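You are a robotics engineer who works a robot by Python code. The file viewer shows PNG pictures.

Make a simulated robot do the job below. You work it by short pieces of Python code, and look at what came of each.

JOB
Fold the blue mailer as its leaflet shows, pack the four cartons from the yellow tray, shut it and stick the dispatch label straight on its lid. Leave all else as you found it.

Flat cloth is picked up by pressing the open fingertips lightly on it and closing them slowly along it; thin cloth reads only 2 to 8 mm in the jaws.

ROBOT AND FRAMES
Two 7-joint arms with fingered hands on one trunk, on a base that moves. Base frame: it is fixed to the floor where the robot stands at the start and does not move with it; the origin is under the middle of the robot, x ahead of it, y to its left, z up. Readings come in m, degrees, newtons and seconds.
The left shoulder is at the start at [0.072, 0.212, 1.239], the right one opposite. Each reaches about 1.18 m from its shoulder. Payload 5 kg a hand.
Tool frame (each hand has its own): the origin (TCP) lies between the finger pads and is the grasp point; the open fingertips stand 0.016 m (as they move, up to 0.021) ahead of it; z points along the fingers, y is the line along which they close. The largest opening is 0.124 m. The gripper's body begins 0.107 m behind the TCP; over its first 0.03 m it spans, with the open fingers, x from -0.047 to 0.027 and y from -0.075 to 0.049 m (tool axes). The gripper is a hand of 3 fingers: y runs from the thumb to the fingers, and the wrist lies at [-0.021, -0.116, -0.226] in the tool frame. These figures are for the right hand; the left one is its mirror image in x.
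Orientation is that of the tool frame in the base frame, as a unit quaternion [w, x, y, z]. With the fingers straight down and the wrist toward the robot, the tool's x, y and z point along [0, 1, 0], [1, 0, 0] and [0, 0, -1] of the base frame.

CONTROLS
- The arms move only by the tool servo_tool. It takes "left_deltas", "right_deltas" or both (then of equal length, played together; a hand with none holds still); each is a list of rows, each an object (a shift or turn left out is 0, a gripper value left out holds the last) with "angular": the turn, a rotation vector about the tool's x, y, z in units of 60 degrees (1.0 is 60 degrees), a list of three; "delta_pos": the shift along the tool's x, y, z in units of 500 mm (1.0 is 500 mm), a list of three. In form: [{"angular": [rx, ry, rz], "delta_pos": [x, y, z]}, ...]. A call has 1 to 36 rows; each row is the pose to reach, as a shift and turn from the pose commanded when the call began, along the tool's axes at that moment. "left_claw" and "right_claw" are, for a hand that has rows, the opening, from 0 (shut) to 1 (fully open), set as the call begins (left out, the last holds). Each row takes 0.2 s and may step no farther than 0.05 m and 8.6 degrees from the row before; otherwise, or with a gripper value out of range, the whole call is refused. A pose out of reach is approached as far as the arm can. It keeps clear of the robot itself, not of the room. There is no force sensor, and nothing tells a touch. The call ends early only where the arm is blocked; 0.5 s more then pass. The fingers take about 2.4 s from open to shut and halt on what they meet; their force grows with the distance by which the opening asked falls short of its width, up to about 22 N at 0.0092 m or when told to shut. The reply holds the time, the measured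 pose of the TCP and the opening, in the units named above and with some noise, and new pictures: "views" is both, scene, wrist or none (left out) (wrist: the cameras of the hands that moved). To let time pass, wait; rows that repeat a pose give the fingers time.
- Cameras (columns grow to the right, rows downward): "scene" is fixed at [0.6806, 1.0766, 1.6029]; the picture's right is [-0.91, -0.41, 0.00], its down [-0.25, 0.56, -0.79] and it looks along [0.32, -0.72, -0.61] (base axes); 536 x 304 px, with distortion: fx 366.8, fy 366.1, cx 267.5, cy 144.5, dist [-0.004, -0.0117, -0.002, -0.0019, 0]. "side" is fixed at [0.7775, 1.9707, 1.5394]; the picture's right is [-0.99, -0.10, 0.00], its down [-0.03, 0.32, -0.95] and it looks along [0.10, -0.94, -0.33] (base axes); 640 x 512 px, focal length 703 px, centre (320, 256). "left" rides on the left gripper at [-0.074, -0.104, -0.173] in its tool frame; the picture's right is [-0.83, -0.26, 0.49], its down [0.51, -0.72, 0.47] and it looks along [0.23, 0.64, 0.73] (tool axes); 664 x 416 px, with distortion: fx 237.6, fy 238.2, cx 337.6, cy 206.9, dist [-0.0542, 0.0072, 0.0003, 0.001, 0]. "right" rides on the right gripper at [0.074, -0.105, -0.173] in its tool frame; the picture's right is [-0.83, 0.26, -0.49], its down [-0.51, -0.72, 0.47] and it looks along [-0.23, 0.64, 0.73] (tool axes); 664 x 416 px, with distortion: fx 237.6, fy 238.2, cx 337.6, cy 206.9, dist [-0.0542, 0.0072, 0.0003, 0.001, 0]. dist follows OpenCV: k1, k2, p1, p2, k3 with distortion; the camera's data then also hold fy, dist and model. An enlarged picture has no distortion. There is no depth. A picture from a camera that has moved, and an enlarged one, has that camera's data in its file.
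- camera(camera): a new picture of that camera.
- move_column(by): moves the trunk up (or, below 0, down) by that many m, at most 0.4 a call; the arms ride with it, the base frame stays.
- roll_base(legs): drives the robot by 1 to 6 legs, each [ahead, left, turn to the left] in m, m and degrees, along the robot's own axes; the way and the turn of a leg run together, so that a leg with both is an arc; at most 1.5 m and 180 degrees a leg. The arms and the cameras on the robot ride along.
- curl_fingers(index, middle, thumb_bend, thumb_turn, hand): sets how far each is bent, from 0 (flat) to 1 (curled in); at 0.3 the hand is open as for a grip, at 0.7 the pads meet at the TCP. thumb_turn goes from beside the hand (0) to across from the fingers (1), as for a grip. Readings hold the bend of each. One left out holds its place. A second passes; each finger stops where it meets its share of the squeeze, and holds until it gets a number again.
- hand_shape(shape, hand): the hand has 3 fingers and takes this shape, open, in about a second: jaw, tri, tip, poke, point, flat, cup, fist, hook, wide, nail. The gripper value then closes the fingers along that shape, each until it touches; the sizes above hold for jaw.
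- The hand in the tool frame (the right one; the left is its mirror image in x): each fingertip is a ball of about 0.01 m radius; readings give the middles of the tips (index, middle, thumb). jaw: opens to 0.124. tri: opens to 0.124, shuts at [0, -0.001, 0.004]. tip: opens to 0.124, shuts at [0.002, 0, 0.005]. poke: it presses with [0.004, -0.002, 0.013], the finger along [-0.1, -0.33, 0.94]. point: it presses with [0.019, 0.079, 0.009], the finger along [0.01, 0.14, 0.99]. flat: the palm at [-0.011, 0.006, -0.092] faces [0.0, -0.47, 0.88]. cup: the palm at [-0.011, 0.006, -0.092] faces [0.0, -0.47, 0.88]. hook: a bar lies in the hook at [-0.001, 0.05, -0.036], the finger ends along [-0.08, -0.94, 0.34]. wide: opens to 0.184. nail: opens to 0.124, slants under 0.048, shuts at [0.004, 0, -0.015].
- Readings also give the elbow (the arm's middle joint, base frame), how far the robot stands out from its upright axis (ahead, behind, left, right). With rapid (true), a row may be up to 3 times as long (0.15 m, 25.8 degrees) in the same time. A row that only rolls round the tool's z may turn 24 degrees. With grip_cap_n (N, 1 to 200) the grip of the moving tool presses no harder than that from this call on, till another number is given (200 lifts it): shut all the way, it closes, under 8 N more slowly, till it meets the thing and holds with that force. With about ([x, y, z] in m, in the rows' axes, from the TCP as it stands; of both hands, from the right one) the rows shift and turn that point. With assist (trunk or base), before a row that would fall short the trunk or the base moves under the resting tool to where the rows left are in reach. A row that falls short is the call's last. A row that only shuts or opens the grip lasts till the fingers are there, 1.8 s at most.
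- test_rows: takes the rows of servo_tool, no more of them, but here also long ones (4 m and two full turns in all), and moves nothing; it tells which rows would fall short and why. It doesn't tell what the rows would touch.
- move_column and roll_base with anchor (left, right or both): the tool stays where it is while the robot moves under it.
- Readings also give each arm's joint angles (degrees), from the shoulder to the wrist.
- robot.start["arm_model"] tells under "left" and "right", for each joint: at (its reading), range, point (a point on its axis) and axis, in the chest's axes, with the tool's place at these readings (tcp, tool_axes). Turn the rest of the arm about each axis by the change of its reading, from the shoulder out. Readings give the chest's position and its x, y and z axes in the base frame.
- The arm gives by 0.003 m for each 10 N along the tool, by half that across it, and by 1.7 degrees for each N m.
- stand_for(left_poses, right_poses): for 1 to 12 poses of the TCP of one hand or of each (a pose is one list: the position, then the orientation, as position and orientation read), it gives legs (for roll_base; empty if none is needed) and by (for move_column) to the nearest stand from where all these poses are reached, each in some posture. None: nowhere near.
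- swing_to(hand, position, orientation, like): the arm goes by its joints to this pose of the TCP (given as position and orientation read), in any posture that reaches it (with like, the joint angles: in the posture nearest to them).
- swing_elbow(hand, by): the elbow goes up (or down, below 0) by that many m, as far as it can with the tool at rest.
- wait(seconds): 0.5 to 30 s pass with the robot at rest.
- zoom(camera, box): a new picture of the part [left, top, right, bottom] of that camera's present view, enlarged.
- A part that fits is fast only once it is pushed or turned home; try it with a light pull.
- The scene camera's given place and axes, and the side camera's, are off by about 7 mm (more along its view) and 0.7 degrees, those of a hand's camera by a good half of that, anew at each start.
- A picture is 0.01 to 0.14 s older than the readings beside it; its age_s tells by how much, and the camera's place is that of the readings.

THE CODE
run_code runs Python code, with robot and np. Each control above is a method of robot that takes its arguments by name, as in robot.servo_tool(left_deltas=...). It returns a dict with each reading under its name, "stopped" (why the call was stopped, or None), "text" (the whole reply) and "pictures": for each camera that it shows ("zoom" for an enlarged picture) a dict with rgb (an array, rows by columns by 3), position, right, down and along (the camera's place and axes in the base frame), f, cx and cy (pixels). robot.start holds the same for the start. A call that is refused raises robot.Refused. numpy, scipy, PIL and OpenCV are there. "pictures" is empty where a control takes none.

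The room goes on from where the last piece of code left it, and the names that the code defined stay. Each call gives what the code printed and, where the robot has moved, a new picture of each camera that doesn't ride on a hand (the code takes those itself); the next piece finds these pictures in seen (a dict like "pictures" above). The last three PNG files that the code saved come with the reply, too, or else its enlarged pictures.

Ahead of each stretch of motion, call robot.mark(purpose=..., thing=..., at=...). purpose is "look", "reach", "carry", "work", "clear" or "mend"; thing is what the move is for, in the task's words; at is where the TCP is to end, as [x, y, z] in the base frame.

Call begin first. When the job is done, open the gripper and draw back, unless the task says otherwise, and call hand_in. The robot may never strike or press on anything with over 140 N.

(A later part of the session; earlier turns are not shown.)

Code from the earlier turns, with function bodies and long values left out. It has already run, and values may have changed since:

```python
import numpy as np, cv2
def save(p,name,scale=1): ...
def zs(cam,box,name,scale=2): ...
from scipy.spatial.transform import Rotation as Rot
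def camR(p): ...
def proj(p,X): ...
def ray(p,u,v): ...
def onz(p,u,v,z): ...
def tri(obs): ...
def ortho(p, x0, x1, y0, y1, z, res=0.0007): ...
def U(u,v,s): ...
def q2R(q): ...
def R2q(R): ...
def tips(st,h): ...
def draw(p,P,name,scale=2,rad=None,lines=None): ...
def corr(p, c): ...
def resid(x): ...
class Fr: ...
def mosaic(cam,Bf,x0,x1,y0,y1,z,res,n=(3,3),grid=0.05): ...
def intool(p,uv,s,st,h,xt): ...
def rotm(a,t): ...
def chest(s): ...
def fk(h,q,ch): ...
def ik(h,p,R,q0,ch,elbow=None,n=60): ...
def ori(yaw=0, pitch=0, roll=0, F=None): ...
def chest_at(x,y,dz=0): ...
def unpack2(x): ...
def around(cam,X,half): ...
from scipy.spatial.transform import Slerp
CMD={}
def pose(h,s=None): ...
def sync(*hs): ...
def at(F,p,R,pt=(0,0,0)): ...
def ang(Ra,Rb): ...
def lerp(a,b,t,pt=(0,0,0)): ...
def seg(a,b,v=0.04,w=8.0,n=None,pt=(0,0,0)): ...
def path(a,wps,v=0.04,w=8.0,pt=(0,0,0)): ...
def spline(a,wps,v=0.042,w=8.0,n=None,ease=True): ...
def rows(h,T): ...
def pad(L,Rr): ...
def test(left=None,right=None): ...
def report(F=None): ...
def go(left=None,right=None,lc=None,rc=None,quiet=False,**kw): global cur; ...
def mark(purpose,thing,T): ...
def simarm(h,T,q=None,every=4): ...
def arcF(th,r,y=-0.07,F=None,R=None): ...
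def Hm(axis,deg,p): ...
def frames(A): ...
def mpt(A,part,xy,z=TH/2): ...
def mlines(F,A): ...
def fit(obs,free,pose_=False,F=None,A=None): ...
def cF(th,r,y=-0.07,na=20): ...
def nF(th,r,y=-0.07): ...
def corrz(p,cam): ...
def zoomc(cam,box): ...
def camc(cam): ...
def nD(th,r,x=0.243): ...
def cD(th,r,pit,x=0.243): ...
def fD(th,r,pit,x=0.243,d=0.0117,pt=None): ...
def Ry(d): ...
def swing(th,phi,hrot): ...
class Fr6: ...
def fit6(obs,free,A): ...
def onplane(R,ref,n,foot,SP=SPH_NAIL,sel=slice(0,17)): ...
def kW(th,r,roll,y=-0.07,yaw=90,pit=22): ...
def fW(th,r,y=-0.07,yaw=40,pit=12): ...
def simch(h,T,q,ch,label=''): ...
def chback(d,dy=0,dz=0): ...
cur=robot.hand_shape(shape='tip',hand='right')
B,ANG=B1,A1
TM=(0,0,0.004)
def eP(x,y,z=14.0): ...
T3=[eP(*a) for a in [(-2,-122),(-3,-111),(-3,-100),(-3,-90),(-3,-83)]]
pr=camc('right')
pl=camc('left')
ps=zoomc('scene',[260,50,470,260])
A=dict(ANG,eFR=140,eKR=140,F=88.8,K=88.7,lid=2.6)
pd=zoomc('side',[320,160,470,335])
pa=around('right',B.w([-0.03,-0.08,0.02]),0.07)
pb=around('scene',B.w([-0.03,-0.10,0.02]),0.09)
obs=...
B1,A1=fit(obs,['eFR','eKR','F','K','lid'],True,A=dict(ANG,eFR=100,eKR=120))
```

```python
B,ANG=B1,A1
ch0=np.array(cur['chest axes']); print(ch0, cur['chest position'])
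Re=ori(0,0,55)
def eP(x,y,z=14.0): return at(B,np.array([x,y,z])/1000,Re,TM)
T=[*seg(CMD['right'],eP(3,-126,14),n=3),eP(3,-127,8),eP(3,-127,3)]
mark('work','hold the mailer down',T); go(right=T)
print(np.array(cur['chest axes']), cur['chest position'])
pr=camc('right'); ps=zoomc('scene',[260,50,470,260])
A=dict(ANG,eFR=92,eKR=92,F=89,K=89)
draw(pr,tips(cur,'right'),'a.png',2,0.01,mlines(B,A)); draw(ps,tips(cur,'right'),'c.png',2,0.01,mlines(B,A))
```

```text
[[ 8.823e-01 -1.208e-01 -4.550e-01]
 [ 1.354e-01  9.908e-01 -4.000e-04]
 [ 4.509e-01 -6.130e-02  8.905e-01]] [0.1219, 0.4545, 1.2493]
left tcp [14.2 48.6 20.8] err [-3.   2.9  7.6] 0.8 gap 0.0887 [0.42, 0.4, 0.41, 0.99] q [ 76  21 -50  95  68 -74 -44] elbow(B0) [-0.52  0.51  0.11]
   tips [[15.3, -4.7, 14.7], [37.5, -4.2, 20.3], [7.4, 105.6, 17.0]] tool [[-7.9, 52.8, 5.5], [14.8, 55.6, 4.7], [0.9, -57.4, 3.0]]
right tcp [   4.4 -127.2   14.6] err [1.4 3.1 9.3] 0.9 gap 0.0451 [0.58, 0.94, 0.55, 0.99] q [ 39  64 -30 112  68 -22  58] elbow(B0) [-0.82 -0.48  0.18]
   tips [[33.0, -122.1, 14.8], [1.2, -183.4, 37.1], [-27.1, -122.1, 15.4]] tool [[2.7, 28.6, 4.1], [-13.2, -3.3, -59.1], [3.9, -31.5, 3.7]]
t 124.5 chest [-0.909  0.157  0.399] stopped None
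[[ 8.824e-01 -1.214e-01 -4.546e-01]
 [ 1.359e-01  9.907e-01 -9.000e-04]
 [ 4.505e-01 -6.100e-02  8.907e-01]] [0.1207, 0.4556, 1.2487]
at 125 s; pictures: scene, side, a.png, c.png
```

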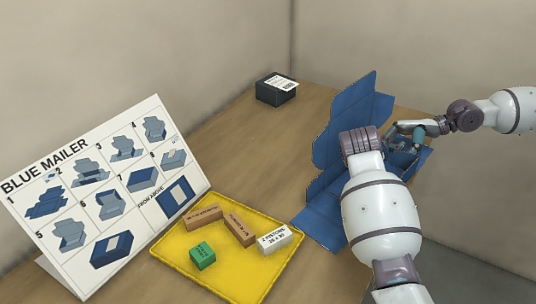

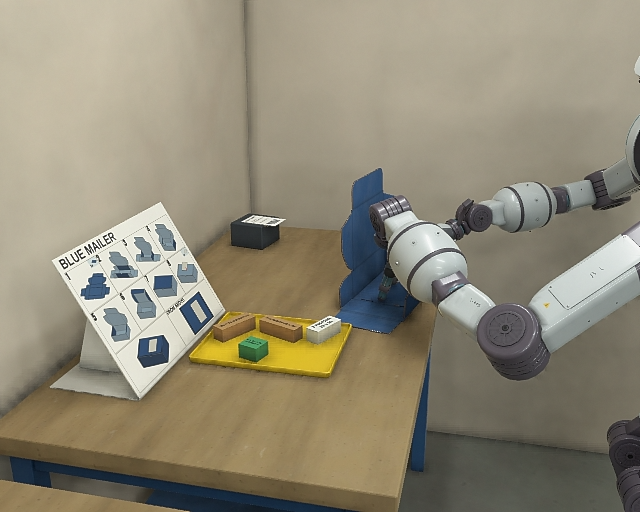

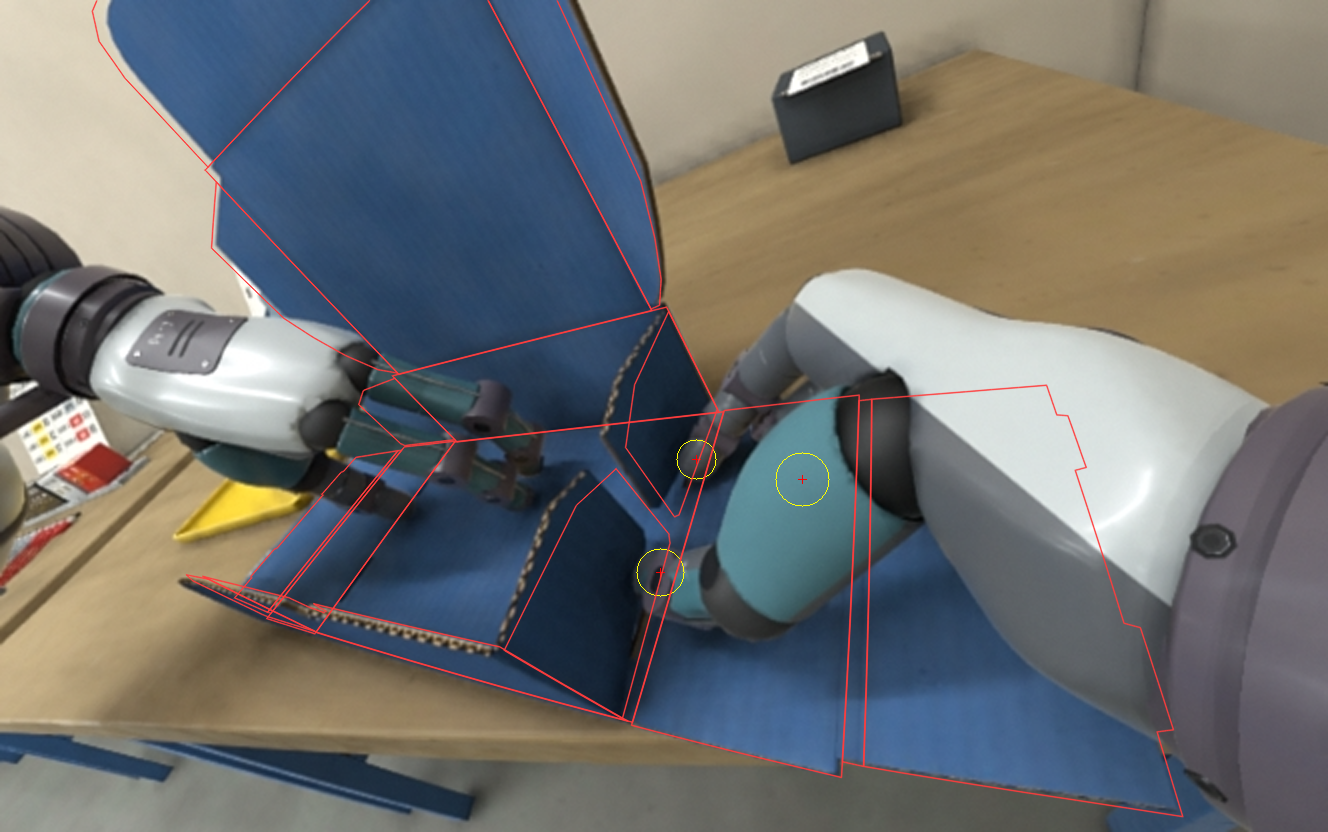

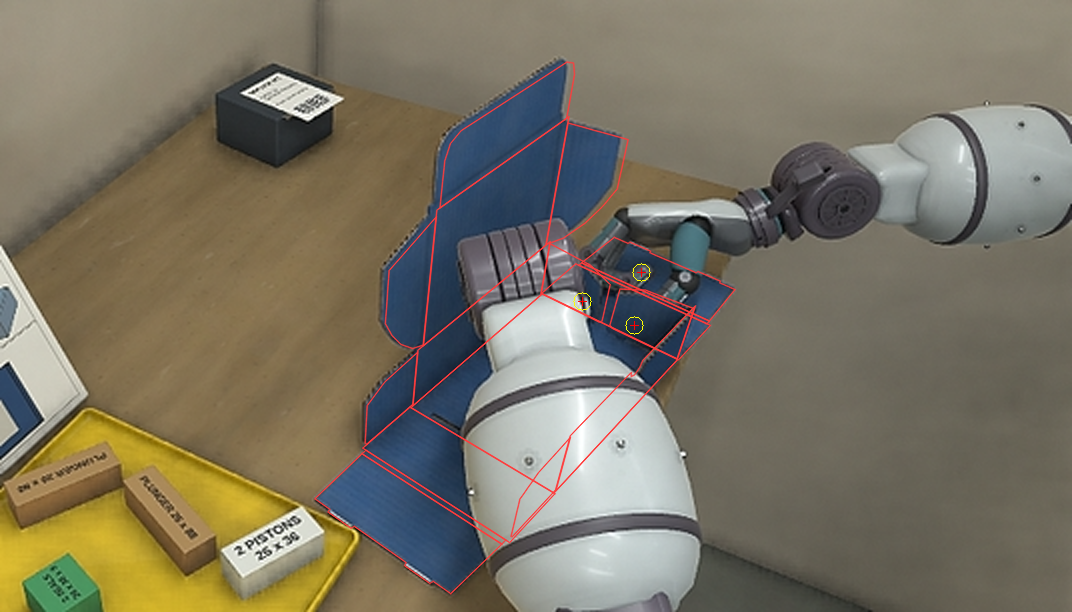

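```python
RLe=ori(0,0,-55)@Rot.from_euler('z',-6,degrees=True).as_matrix()
print('tips in box axes',((np.array([[-.009,.032,.004],[0,-.032,.004],[-.008,.098,-.018],[.002,-.1,-.018]])@RLe.T)@B.R*1000).round(1))
TML=(-0.0045,0,0.004)
def lP(x,y,z=16.0): return at(B,np.array([x,y,z])/1000,RLe,TML)
p0,R0=CMD['left']
SL=Slerp([0,1],Rot.from_matrix([R0,RLe])); Rs=lambda t: SL(t).as_matrix()
print(ang(R0,RLe))
TL=spline(CMD['left'],[(p0+[0,0,0.03],R0),at(B,[0.0,0.10,0.085],Rs(0.1)),at(B,[-0.015,0.19,0.115],Rs(0.45)),at(B,[-0.005,0.245,0.085],Rs(0.85)),lP(0,225,40)])
print(len(TL)); q=simarm('left',TL,every=2); q=simarm('left',seg(TL[-1],lP(0,80)),q,every=2)
test(left=TL)
```

```text
tips in box axes [[ 32.8  -6.5   2.3]
 [-31.8  -5.2   0.4]
 [ 98.3  16.1   8.5]
 [-99.7   9.9  17.3]]
106.4363825171205
16
0 [ 78.  21. -50.  94.  68. -76. -43.] 0.0 elbow [-0.52  0.51  0.12] fore [-0.36  0.31  0.2 ]
2 [ 77.  26. -44.  98.  74. -79. -35.] 0.0 elbow [-0.53  0.55  0.13] fore [-0.36  0.37  0.23]
4 [ 74.  29. -38.  99.  78. -78. -25.] 0.0 elbow [-0.55  0.58  0.12] fore [-0.37  0.42  0.23]
6 [ 71.  32. -33.  99.  81. -76. -15.] 0.0 elbow [-0.57  0.6   0.11] fore [-0.38  0.47  0.23]
8 [ 68.  34. -29.  99.  82. -73.  -4.] 0.0 elbow [-0.6   0.62  0.1 ] fore [-0.39  0.5   0.21]
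10 [ 64.  35. -26.  98.  82. -70.   6.] 0.0 elbow [-0.62  0.63  0.09] fore [-0.4   0.52  0.19]
12 [ 60.  36. -23.  98.  81. -66.  18.] 0.0 elbow [-0.64  0.63  0.07] fore [-0.41  0.54  0.17]
14 [ 54.  35. -22.  99.  76. -61.  31.] 0.0 elbow [-0.67  0.63  0.05] fore [-0.44  0.53  0.13]
15 [ 53.  34. -22.  99.  74. -59.  35.] 0.0 elbow [-0.68  0.62  0.04] fore [-0.44  0.52  0.11]
0 [ 53.  32. -24. 101.  71. -58.  38.] 0.0 elbow [-0.68  0.61  0.03] fore [-0.45  0.5   0.1 ]
2 [ 52.  27. -28. 103.  63. -57.  44.] 0.0 elbow [-0.67  0.57  0.01] fore [-0.45  0.44  0.09]
3 [ 52.  25. -30. 103.  58. -56.  46.] 0.0 elbow [-0.67  0.55  0.  ] fore [-0.46  0.41  0.08]
every row is in reach
left fingertips at the last pose, as now bent (base frame): [[0.876, 0.442, 0.889], [0.881, 0.454, 0.87], [0.772, 0.478, 0.892]]
at 125 s; pictures: scene, side
```

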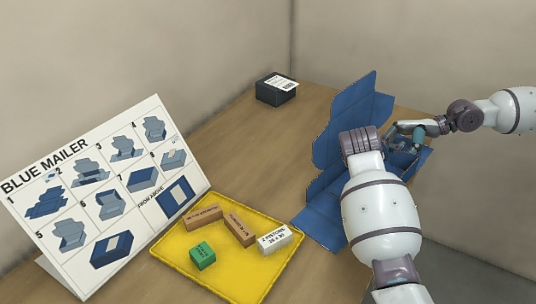

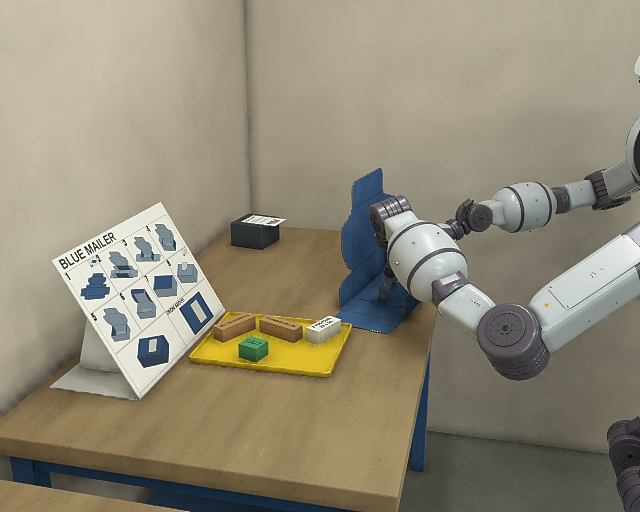

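```python
RLe=ori(0,0,-50)@Rot.from_euler('z',-6,degrees=True).as_matrix()
SL=Slerp([0,1],Rot.from_matrix([R0,RLe]))
TL=spline(CMD['left'],[(p0+[0,0,0.03],R0),at(B,[0.0,0.10,0.08],Rs(0.1)),at(B,[-0.012,0.19,0.105],Rs(0.45)),at(B,[-0.003,0.232,0.07],Rs(0.85)),lP(0,214,30)])
mark('reach','left ears of the mailer',TL); go(left=TL,quiet=True)
cur=robot.curl_fingers(index=0.1,middle=0.95,thumb_bend=0.1,hand='left'); report()
pl=camc('left'); ps=zoomc('scene',[260,50,470,260]); pd=zoomc('side',[320,160,470,335])
A=dict(ANG,eFR=101,eKR=101,F=89,K=89)
draw(pl,tips(cur,'left'),'a.png',2,0.01,mlines(B,A)); draw(pd,tips(cur,'left'),'b.png',2,0.01,mlines(B,A)); draw(ps,tips(cur,'left'),'c.png',2,0.01,mlines(B,A))
```

```text
left tcp [ -0.7 222.8  32.4] err [-0.2  2.9  3.3] 0.2 gap 0.1789 [0.09, 0.55, 0.19, 0.98] q [ 53  34 -23 101  69 -61  36] elbow(B0) [-0.67  0.62  0.04]
   tips [[105.2, 231.6, 44.5], [31.9, 231.8, 14.2], [-88.5, 223.7, 39.5]] tool [[-14.2, 104.9, -14.6], [16.3, 34.4, 4.8], [4.0, -87.9, -5.2]]
right tcp [   4.3 -128.8   15.1] err [1.3 1.5 9.8] 1.1 gap 0.041 [0.58, 0.94, 0.57, 0.99] q [ 39  64 -30 112  68 -22  59] elbow(B0) [-0.82 -0.48  0.18]
   tips [[32.3, -122.8, 15.1], [0.9, -185.1, 37.4], [-28.0, -122.9, 15.5]] tool [[3.1, 28.0, 5.1], [-13.2, -3.3, -59.1], [4.0, -32.2, 4.5]]
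t 130.3 chest [-0.909  0.155  0.4  ] stopped None
at 130 s; pictures: scene, side, a.png, b.png, c.png
```

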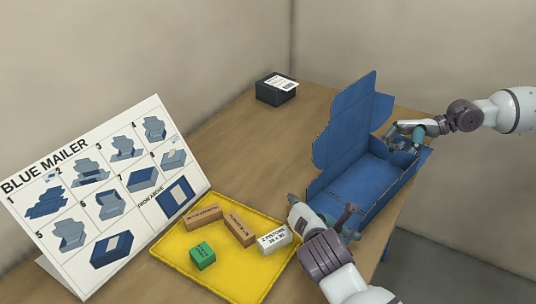

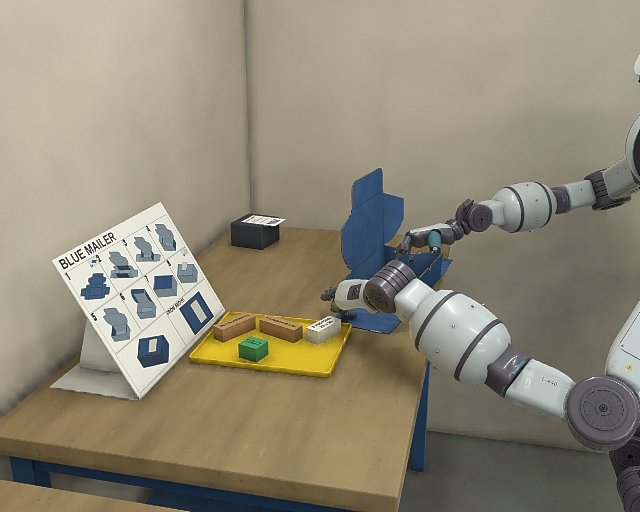

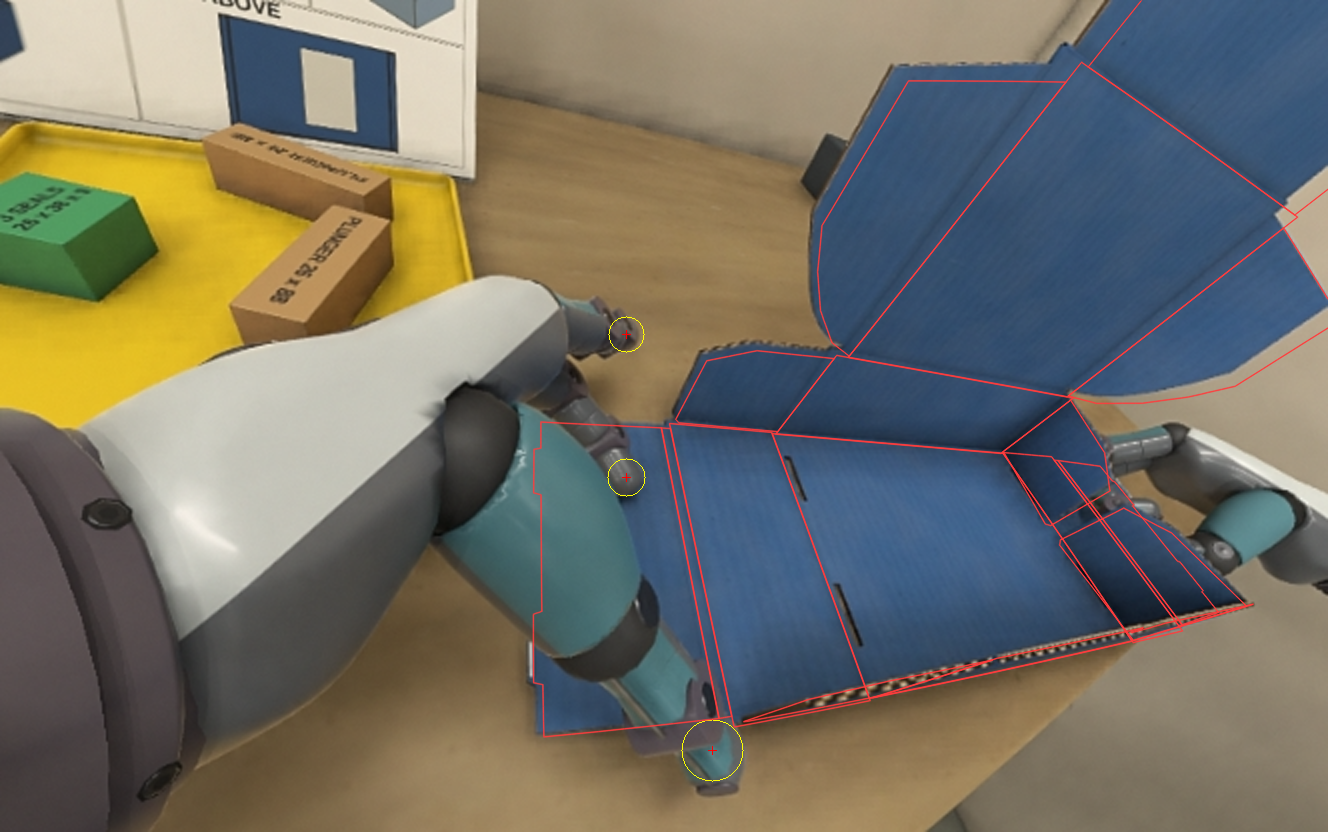

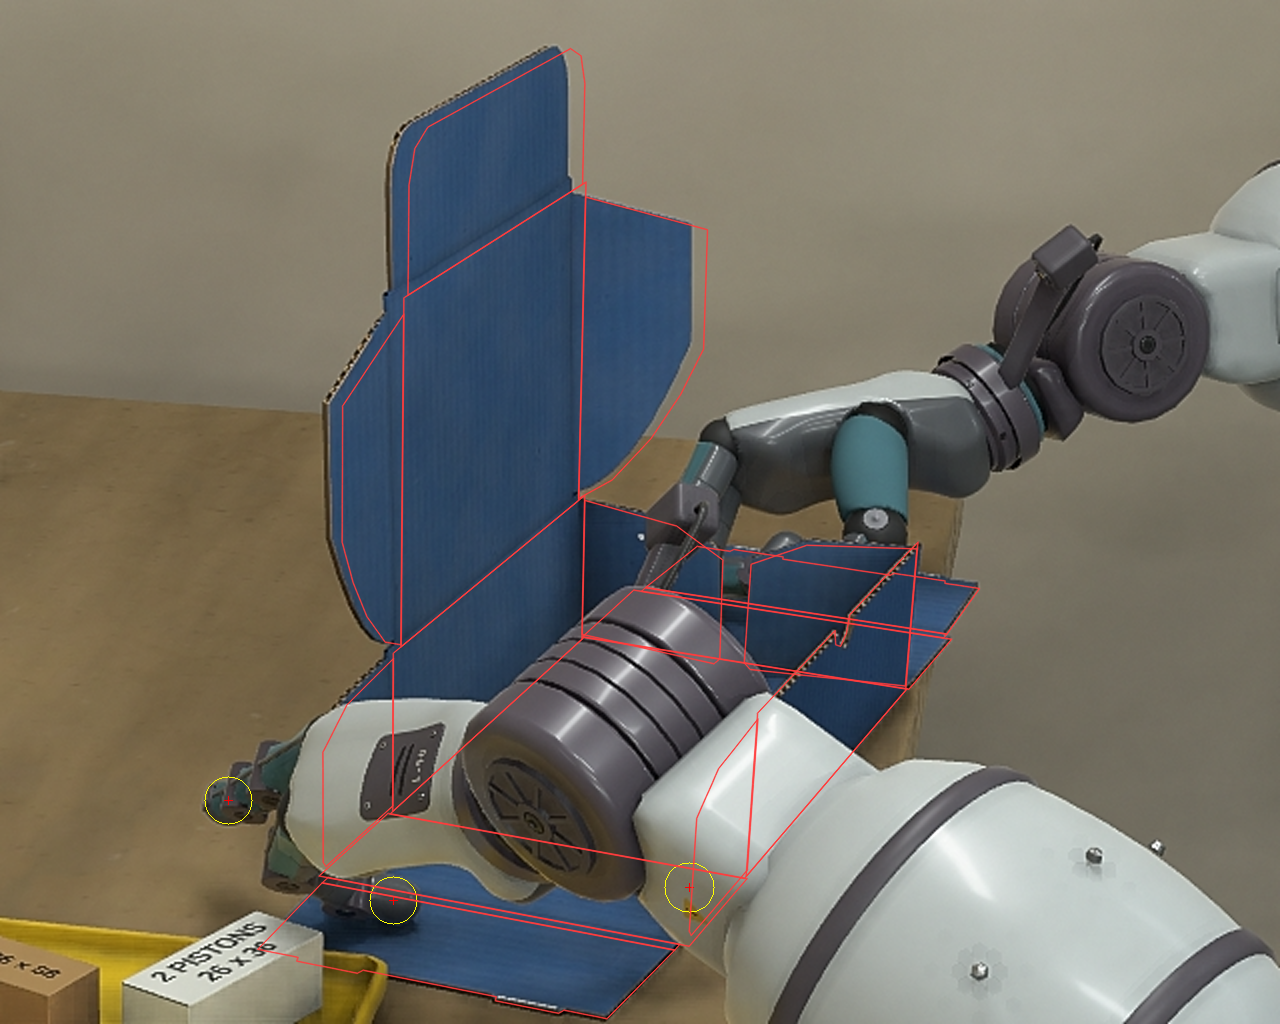

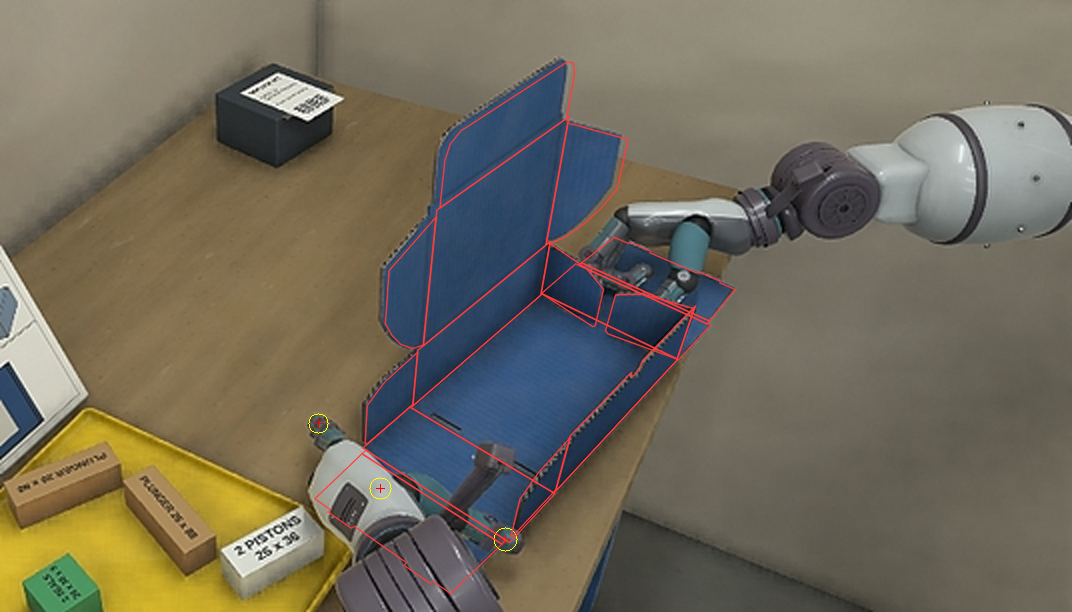

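```python
T=[lP(-4,208,36),lP(-7,200,37)]
mark('reach','left ears of the mailer',T); go(left=T)
cur=robot.curl_fingers(middle=0.95,hand='left') if cur['left_bend'][1]<0.85 else cur
report()
```

```text
left tcp [ -6.  207.8  36.9] err [1.4 1.9 0.8] 0.2 gap 0.1813 [0.09, 0.55, 0.17, 0.98] q [ 53  33 -24 103  67 -61  39] elbow(B0) [-0.67  0.61  0.04]
   tips [[100.7, 218.9, 49.6], [25.7, 217.5, 20.1], [-95.1, 209.3, 44.0]] tool [[-13.4, 106.0, -16.6], [15.8, 33.5, 3.5], [4.6, -89.0, -5.8]]
right tcp [   4.2 -128.7   15.1] err [1.2 1.6 9.8] 1.1 gap 0.041 [0.58, 0.94, 0.57, 0.99] q [ 39  64 -30 112  68 -22  59] elbow(B0) [-0.82 -0.48  0.18]
   tips [[32.2, -122.7, 15.1], [0.8, -185.0, 37.4], [-28.0, -122.8, 15.5]] tool [[3.1, 28.0, 5.1], [-13.2, -3.3, -59.1], [4.0, -32.2, 4.5]]
t 131.2 chest [-0.909  0.155  0.4  ] stopped None
left tcp [ -6.  207.7  37.2] err [1.5 1.8 1.1] 0.2 gap 0.1802 [0.11, 0.78, 0.16, 0.98] q [ 53  33 -24 103  67 -61  39] elbow(B0) [-0.67  0.61  0.04]
   tips [[99.9, 217.6, 49.1], [-13.8, 227.6, 37.1], [-94.6, 209.0, 44.0]] tool [[-13.4, 105.1, -15.3], [13.6, -6.5, -15.1], [4.5, -88.6, -5.3]]
right tcp [   4.2 -128.7   15.1] err [1.2 1.6 9.8] 1.1 gap 0.041 [0.58, 0.94, 0.57, 0.99] q [ 39  64 -30 112  68 -22  59] elbow(B0) [-0.82 -0.48  0.18]
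   tips [[32.2, -122.7, 15.1], [0.8, -185.0, 37.4], [-28.0, -122.8, 15.5]] tool [[3.1, 28.0, 5.1], [-13.2, -3.3, -59.1], [4.0, -32.2, 4.5]]
t 132.5 chest [-0.909  0.155  0.4  ] stopped None
at 133 s; pictures: scene, side
```

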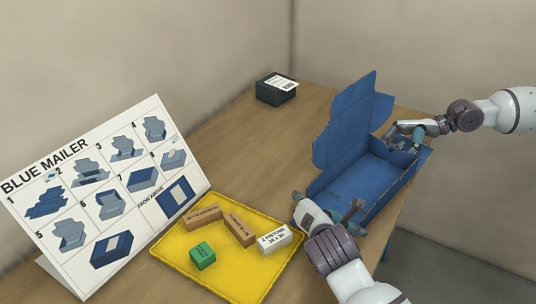

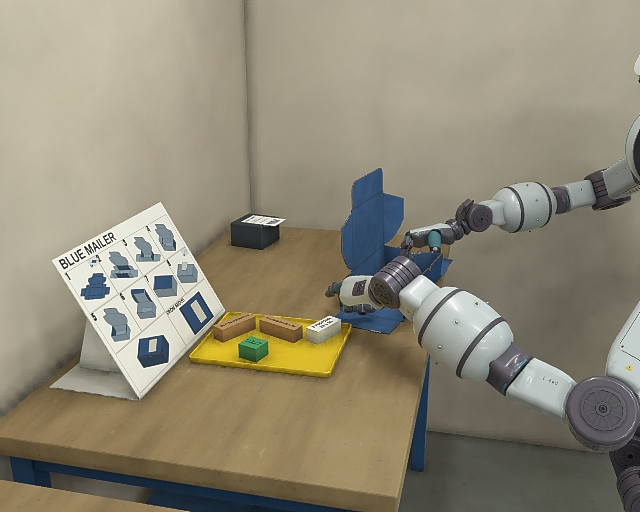

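```python
T=[lP(-5,188,33),lP(-4,175,26),lP(-4,166,19)]
mark('reach','left ears of the mailer',T); go(left=T)
pl=camc('left'); ps=zoomc('scene',[260,50,470,260])
A=dict(ANG,eFR=101,eKR=101,F=89,K=87.5)
draw(pl,tips(cur,'left'),'a.png',2,0.01,mlines(B,A)); draw(ps,tips(cur,'left'),'c.png',2,0.01,mlines(B,A))
```

```text
left tcp [ -3.4 175.4  21.2] err [1.1 3.5 3.1] 0.2 gap 0.1849 [0.1, 0.89, 0.02, 0.98] q [ 53  31 -26 103  64 -60  40] elbow(B0) [-0.68  0.59  0.03]
   tips [[103.5, 185.3, 33.4], [-26.6, 214.9, 39.5], [-95.6, 178.9, 29.0]] tool [[-13.7, 106.0, -15.5], [13.7, -22.0, -42.0], [5.5, -92.1, -7.6]]
right tcp [   4.2 -128.7   15.1] err [1.2 1.6 9.8] 1.1 gap 0.041 [0.58, 0.94, 0.57, 0.99] q [ 39  64 -30 112  68 -22  59] elbow(B0) [-0.82 -0.48  0.18]
   tips [[32.2, -122.7, 15.1], [0.8, -185.0, 37.4], [-28.0, -122.8, 15.5]] tool [[3.1, 28.0, 5.1], [-13.2, -3.3, -59.1], [4.0, -32.2, 4.5]]
t 133.6 chest [-0.909  0.155  0.4  ] stopped None
at 134 s; pictures: scene, side, a.png, c.png
```

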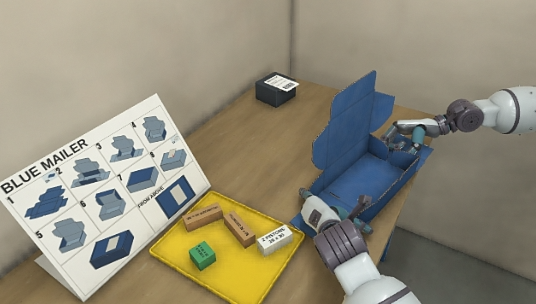

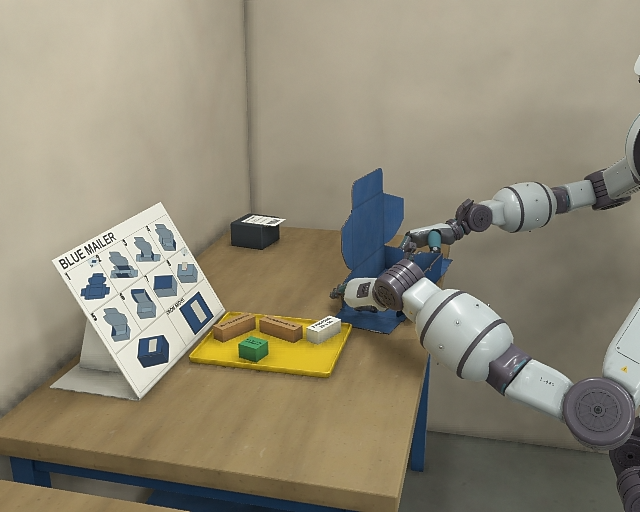

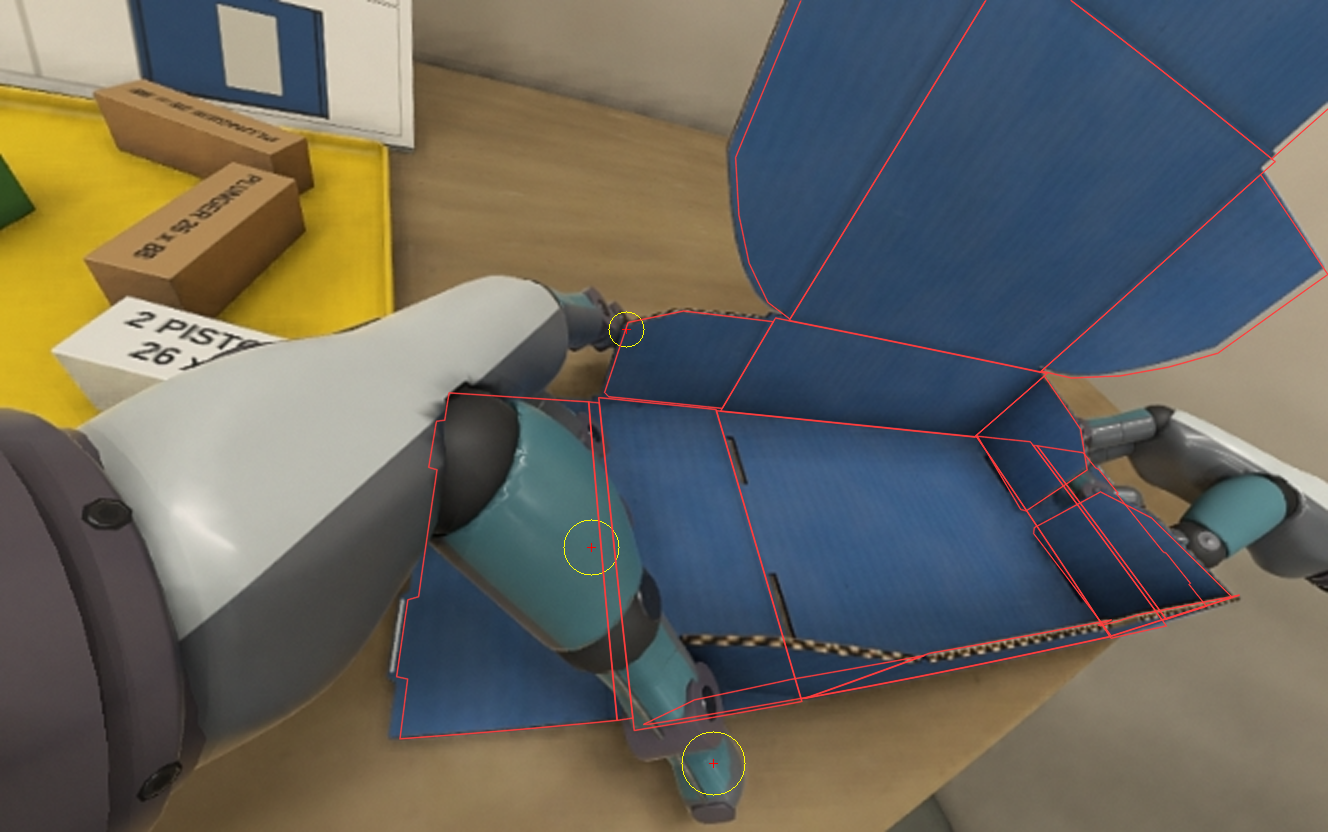

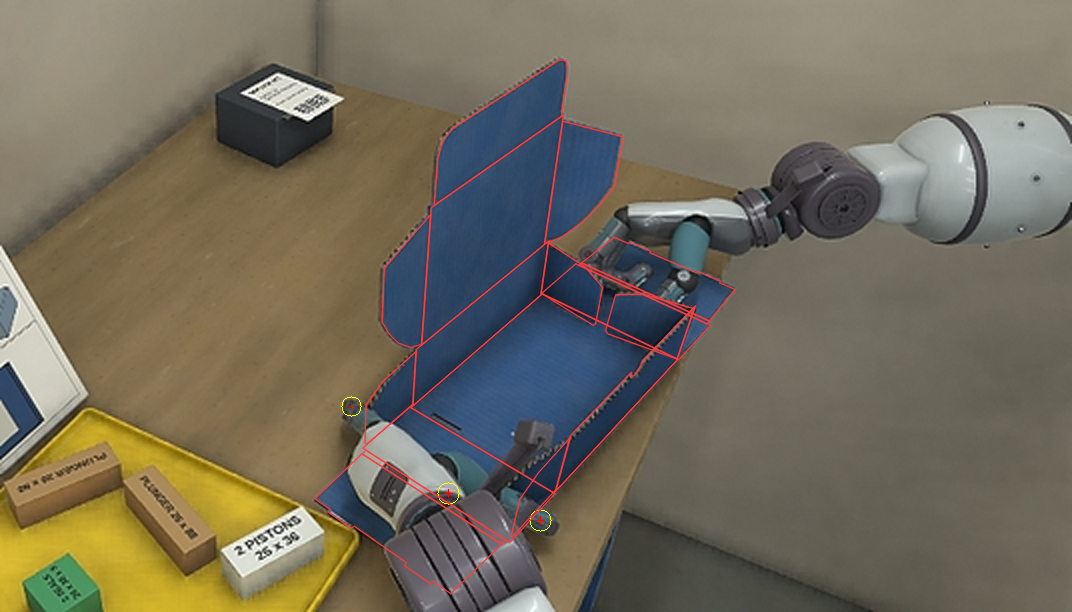

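```python
mark('work','left ears of the mailer',lP(0,127,14))
cur=robot.curl_fingers(index=0.54,thumb_bend=0.54,hand='left'); report()
T=[lP(-3,165,18),lP(-2,164,17),lP(-2,163,16),lP(-1,162,15),lP(-1,160,14)]
go(left=T)
pl=camc('left'); ps=zoomc('scene',[260,50,470,260])
A=dict(ANG,eFR=101,eKR=101,F=89,K=87.5,eFL=55,eKL=55)
draw(pl,tips(cur,'left'),'a.png',2,0.01,mlines(B,A)); draw(ps,tips(cur,'left'),'c.png',2,0.01,mlines(B,A))
```

```text
left tcp [ -3.5 175.2  21. ] err [1.  3.2 2.9] 0.2 gap 0.1529 [0.19, 0.94, 0.17, 0.97] q [ 52  31 -26 103  64 -60  40] elbow(B0) [-0.67  0.59  0.03]
   tips [[87.2, 177.1, 26.1], [-21.4, 225.7, 48.2], [-80.4, 170.5, 26.0]] tool [[-11.9, 90.0, -4.6], [13.4, -16.5, -56.2], [1.1, -77.2, 0.2]]
right tcp [   4.3 -128.8   15.1] err [1.3 1.5 9.8] 1.1 gap 0.041 [0.58, 0.94, 0.57, 0.99] q [ 39  64 -30 112  68 -22  59] elbow(B0) [-0.82 -0.48  0.18]
   tips [[32.3, -122.8, 15.1], [0.9, -185.1, 37.4], [-28.0, -122.9, 15.5]] tool [[3.1, 28.0, 5.1], [-13.2, -3.3, -59.1], [4.0, -32.2, 4.5]]
t 134.8 chest [-0.909  0.155  0.4  ] stopped None
left tcp [ -1.7 168.   15.6] err [-0.2  2.   2.5] 0.2 gap 0.1471 [0.21, 0.95, 0.12, 0.97] q [ 52  30 -26 102  63 -59  40] elbow(B0) [-0.67  0.59  0.02]
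   tips [[84.6, 168.0, 19.4], [-17.0, 221.4, 44.6], [-77.3, 162.0, 20.8]] tool [[-11.7, 85.5, -2.3], [13.6, -13.9, -59.6], [0.0, -76.0, 1.1]]
right tcp [   4.2 -128.7   15.1] err [1.2 1.6 9.8] 1.1 gap 0.041 [0.58, 0.94, 0.57, 0.99] q [ 39  64 -30 112  68 -22  59] elbow(B0) [-0.82 -0.48  0.18]
   tips [[32.2, -122.7, 15.1], [0.8, -185.0, 37.4], [-28.0, -122.8, 15.5]] tool [[3.1, 28.0, 5.1], [-13.2, -3.3, -59.1], [4.0, -32.2, 4.5]]
t 136.2 chest [-0.909  0.155  0.4  ] stopped None
at 136 s; pictures: scene, side, a.png, c.png
```

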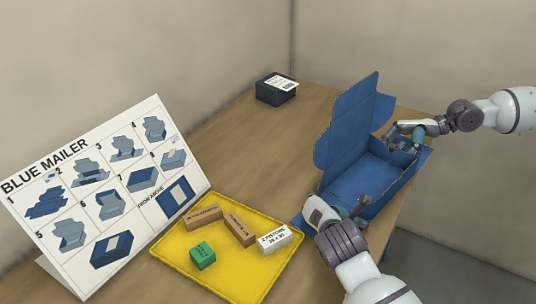

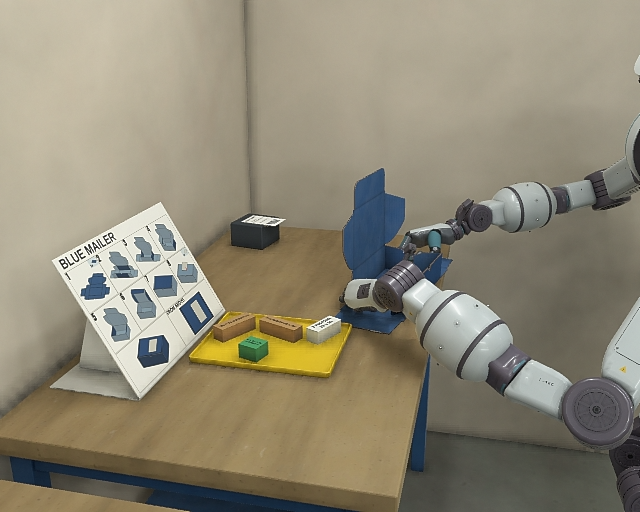

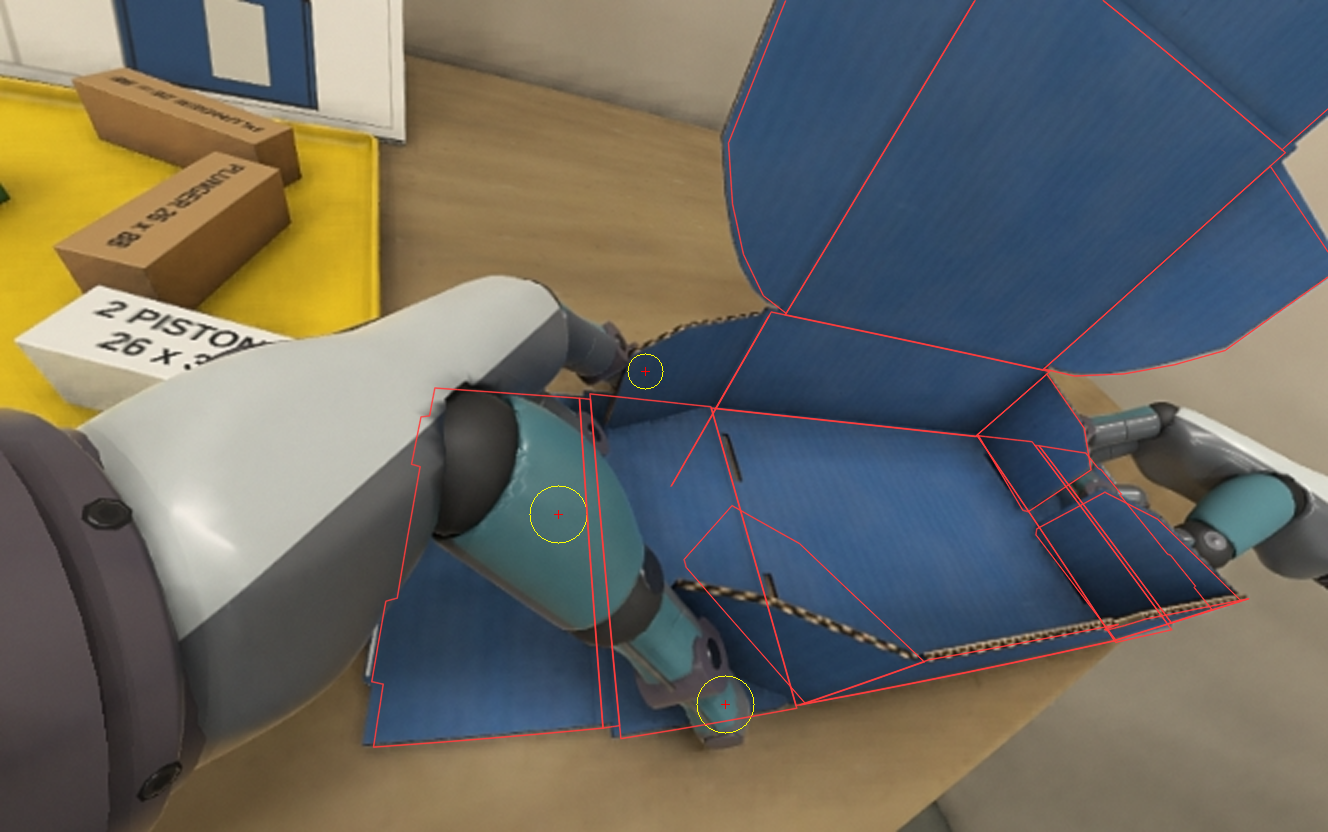

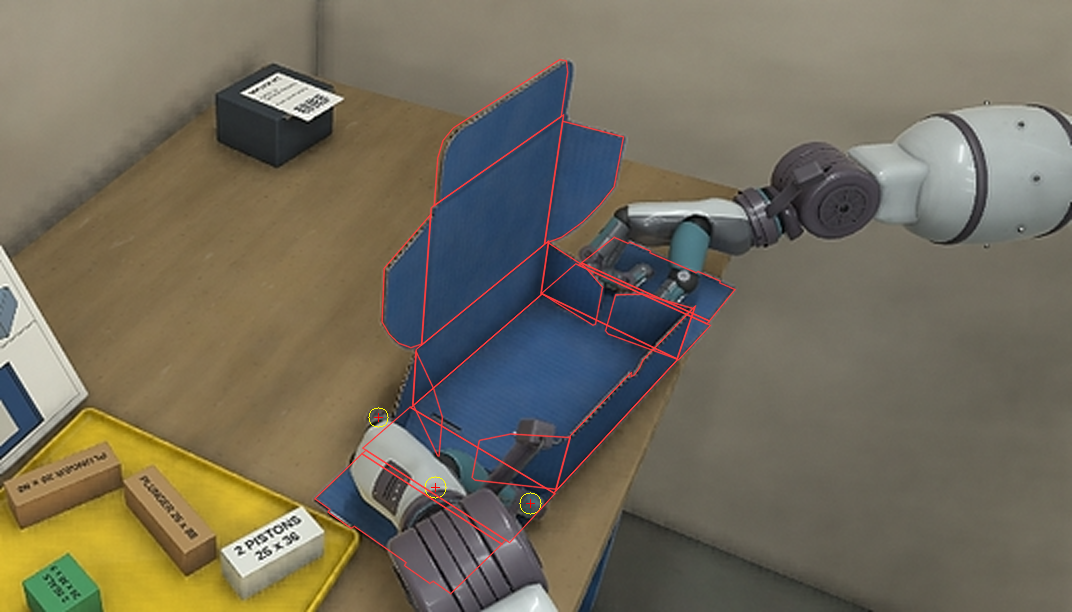

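```python
RLe=ori(0,0,-55); TML=(0,0,0.004)
T=seg(CMD['left'],lP(0,179,15),n=2)
mark('mend','left ears of the mailer',T); go(left=T)
cur=robot.hand_shape(shape='tip',hand='left'); report()
pl=camc('left'); ps=zoomc('scene',[260,50,470,260])
A=dict(ANG,eFR=101,eKR=101,F=89,K=87.5,eFL=25,eKL=22)
draw(pl,tips(cur,'left'),'a.png',2,0.01,mlines(B,A)); draw(ps,tips(cur,'left'),'c.png',2,0.01,mlines(B,A))
```

```text
left tcp [  1.  183.6  19.1] err [1.  1.3 1.8] 0.4 gap 0.1345 [0.24, 0.95, 0.32, 0.97] q [ 51  30 -23  99  74 -56  28] elbow(B0) [-0.68  0.59  0.02]
   tips [[83.1, 176.5, 28.5], [-12.8, 240.1, 42.4], [-65.9, 179.9, 17.3]] tool [[-11.5, 82.2, 0.3], [13.6, -13.9, -59.6], [-0.9, -66.9, 4.1]]
right tcp [   4.3 -128.8   15.1] err [1.3 1.5 9.8] 1.1 gap 0.041 [0.58, 0.94, 0.57, 0.99] q [ 39  64 -30 112  68 -22  59] elbow(B0) [-0.82 -0.48  0.18]
   tips [[32.3, -122.8, 15.1], [0.9, -185.1, 37.4], [-28.0, -122.9, 15.5]] tool [[3.1, 28.0, 5.1], [-13.2, -3.3, -59.1], [4.0, -32.2, 4.5]]
t 137.0 chest [-0.909  0.155  0.4  ] stopped None
left tcp [  0.8 185.1  19.1] err [0.8 2.8 1.8] 0.3 gap 0.1177 [0.3, 0.93, 0.34, 0.97] q [ 51  30 -23  99  74 -55  28] elbow(B0) [-0.68  0.59  0.02]
   tips [[70.5, 180.7, 19.7], [-3.2, 238.8, 41.4], [-72.5, 183.6, 17.9]] tool [[-2.9, 69.7, 3.3], [12.8, -3.9, -56.7], [0.0, -73.3, 1.9]]
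right tcp [   4.2 -128.7   15.1] err [1.2 1.6 9.8] 1.1 gap 0.041 [0.58, 0.94, 0.57, 0.99] q [ 39  64 -30 112  68 -22  59] elbow(B0) [-0.82 -0.48  0.18]
   tips [[32.2, -122.7, 15.1], [0.8, -185.0, 37.4], [-28.0, -122.8, 15.5]] tool [[3.1, 28.0, 5.1], [-13.2, -3.3, -59.1], [4.0, -32.2, 4.5]]
t 137.9 chest [-0.909  0.155  0.4  ] stopped None
at 138 s; pictures: scene, side, a.png, c.png
```

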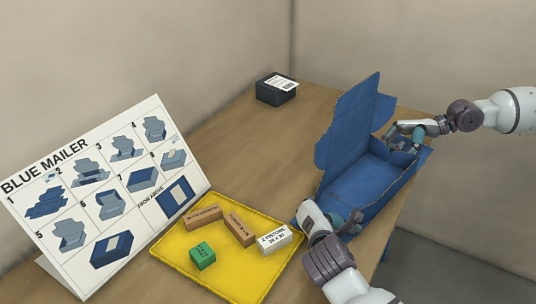

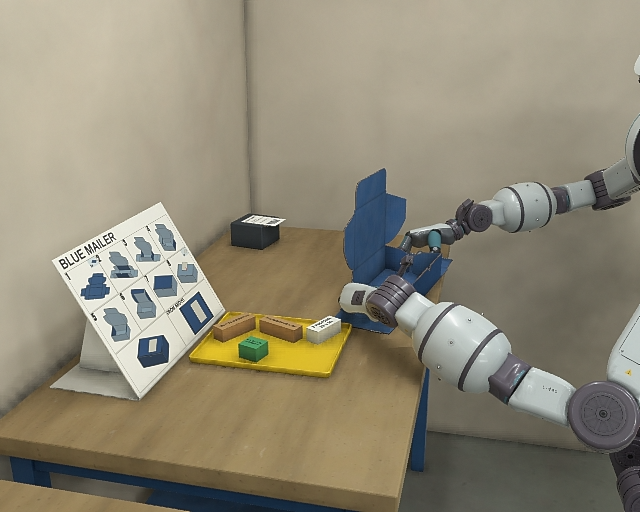

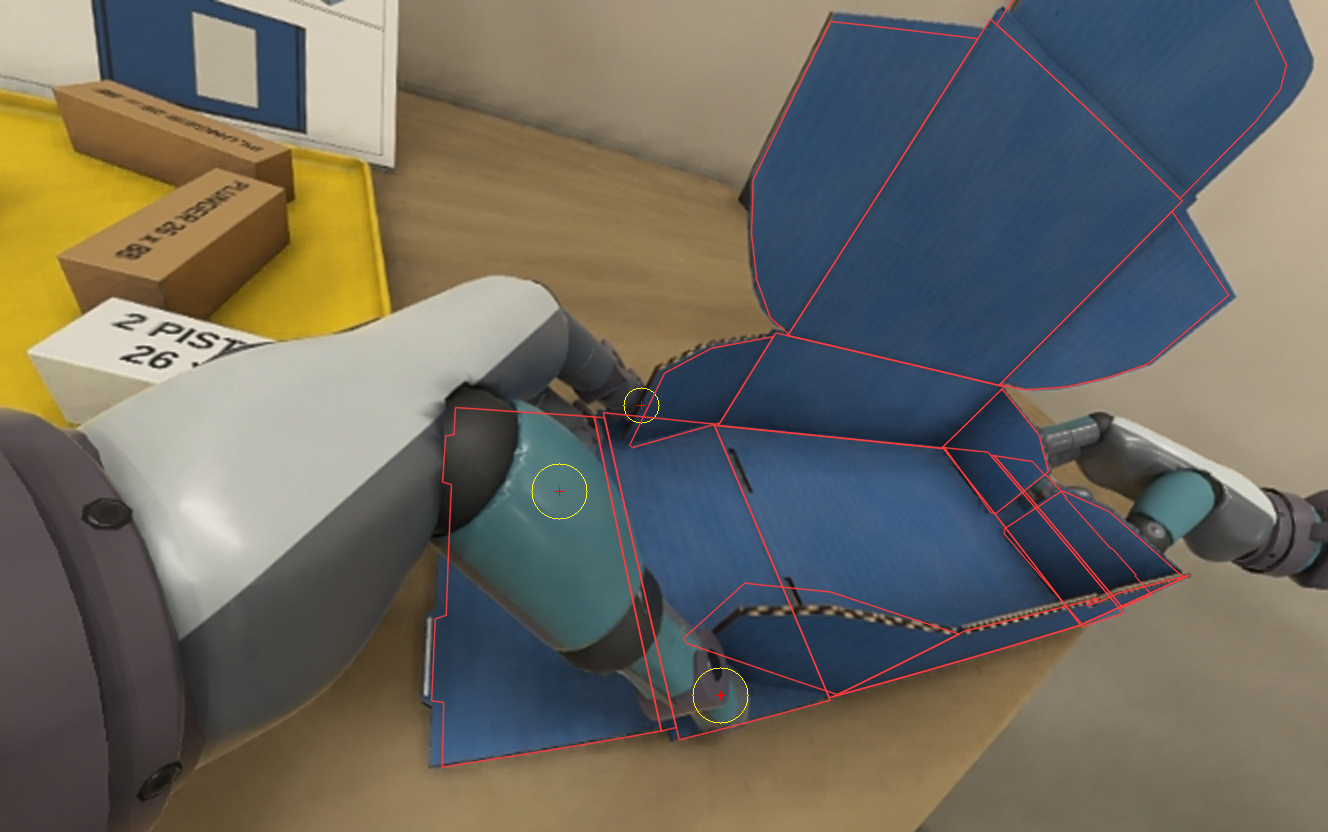

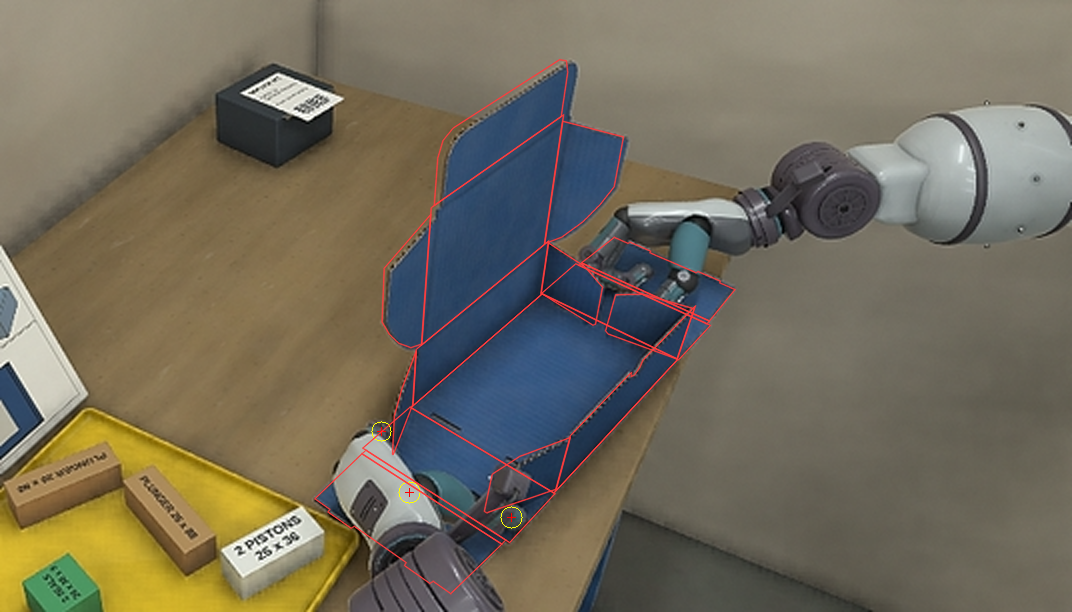

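```python
T=[lP(*a) for a in [(0,179,13.5),(0,178,13),(0,176,13),(0,174,13),(0,171,13),(0,166,13),(0,161,13),(0,155,13),(0,147,13),(0,137,13),(0,125,13)]]
mark('work','left ears of the mailer',T); go(left=T,lc=0.32)
pl=camc('left'); ps=zoomc('scene',[260,50,470,260])
A=dict(ANG,eFR=101,eKR=101,F=89,K=87.5,eFL=95,eKL=95)
draw(pl,tips(cur,'left'),'a.png',2,0.01,mlines(B,A)); draw(ps,tips(cur,'left'),'c.png',2,0.01,mlines(B,A))
```

```text
left tcp [ -0.6 133.2  17.5] err [-0.6  4.9  2.2] 0.2 gap 0.0379 [0.58, 0.94, 0.58, 1.0] q [ 51  27 -26 101  68 -55  33] elbow(B0) [-0.68  0.57  0.01]
   tips [[27.2, 128.2, 14.7], [-4.5, 189.4, 42.9], [-28.5, 129.8, 16.7]] tool [[-0.6, 27.8, 5.7], [11.6, -3.9, -60.6], [-1.3, -27.9, 3.3]]
right tcp [   4.1 -128.7   15.1] err [1.1 1.5 9.8] 0.9 gap 0.0411 [0.58, 0.94, 0.57, 0.99] q [ 39  64 -30 112  68 -22  59] elbow(B0) [-0.82 -0.48  0.18]
   tips [[32.1, -122.8, 15.1], [0.7, -185.0, 37.5], [-28.1, -122.8, 15.5]] tool [[3.1, 28.0, 5.1], [-13.2, -3.3, -59.1], [4.0, -32.2, 4.5]]
t 140.8 chest [-0.909  0.155  0.4  ] stopped None
at 141 s; pictures: scene, side, a.png, c.png
```

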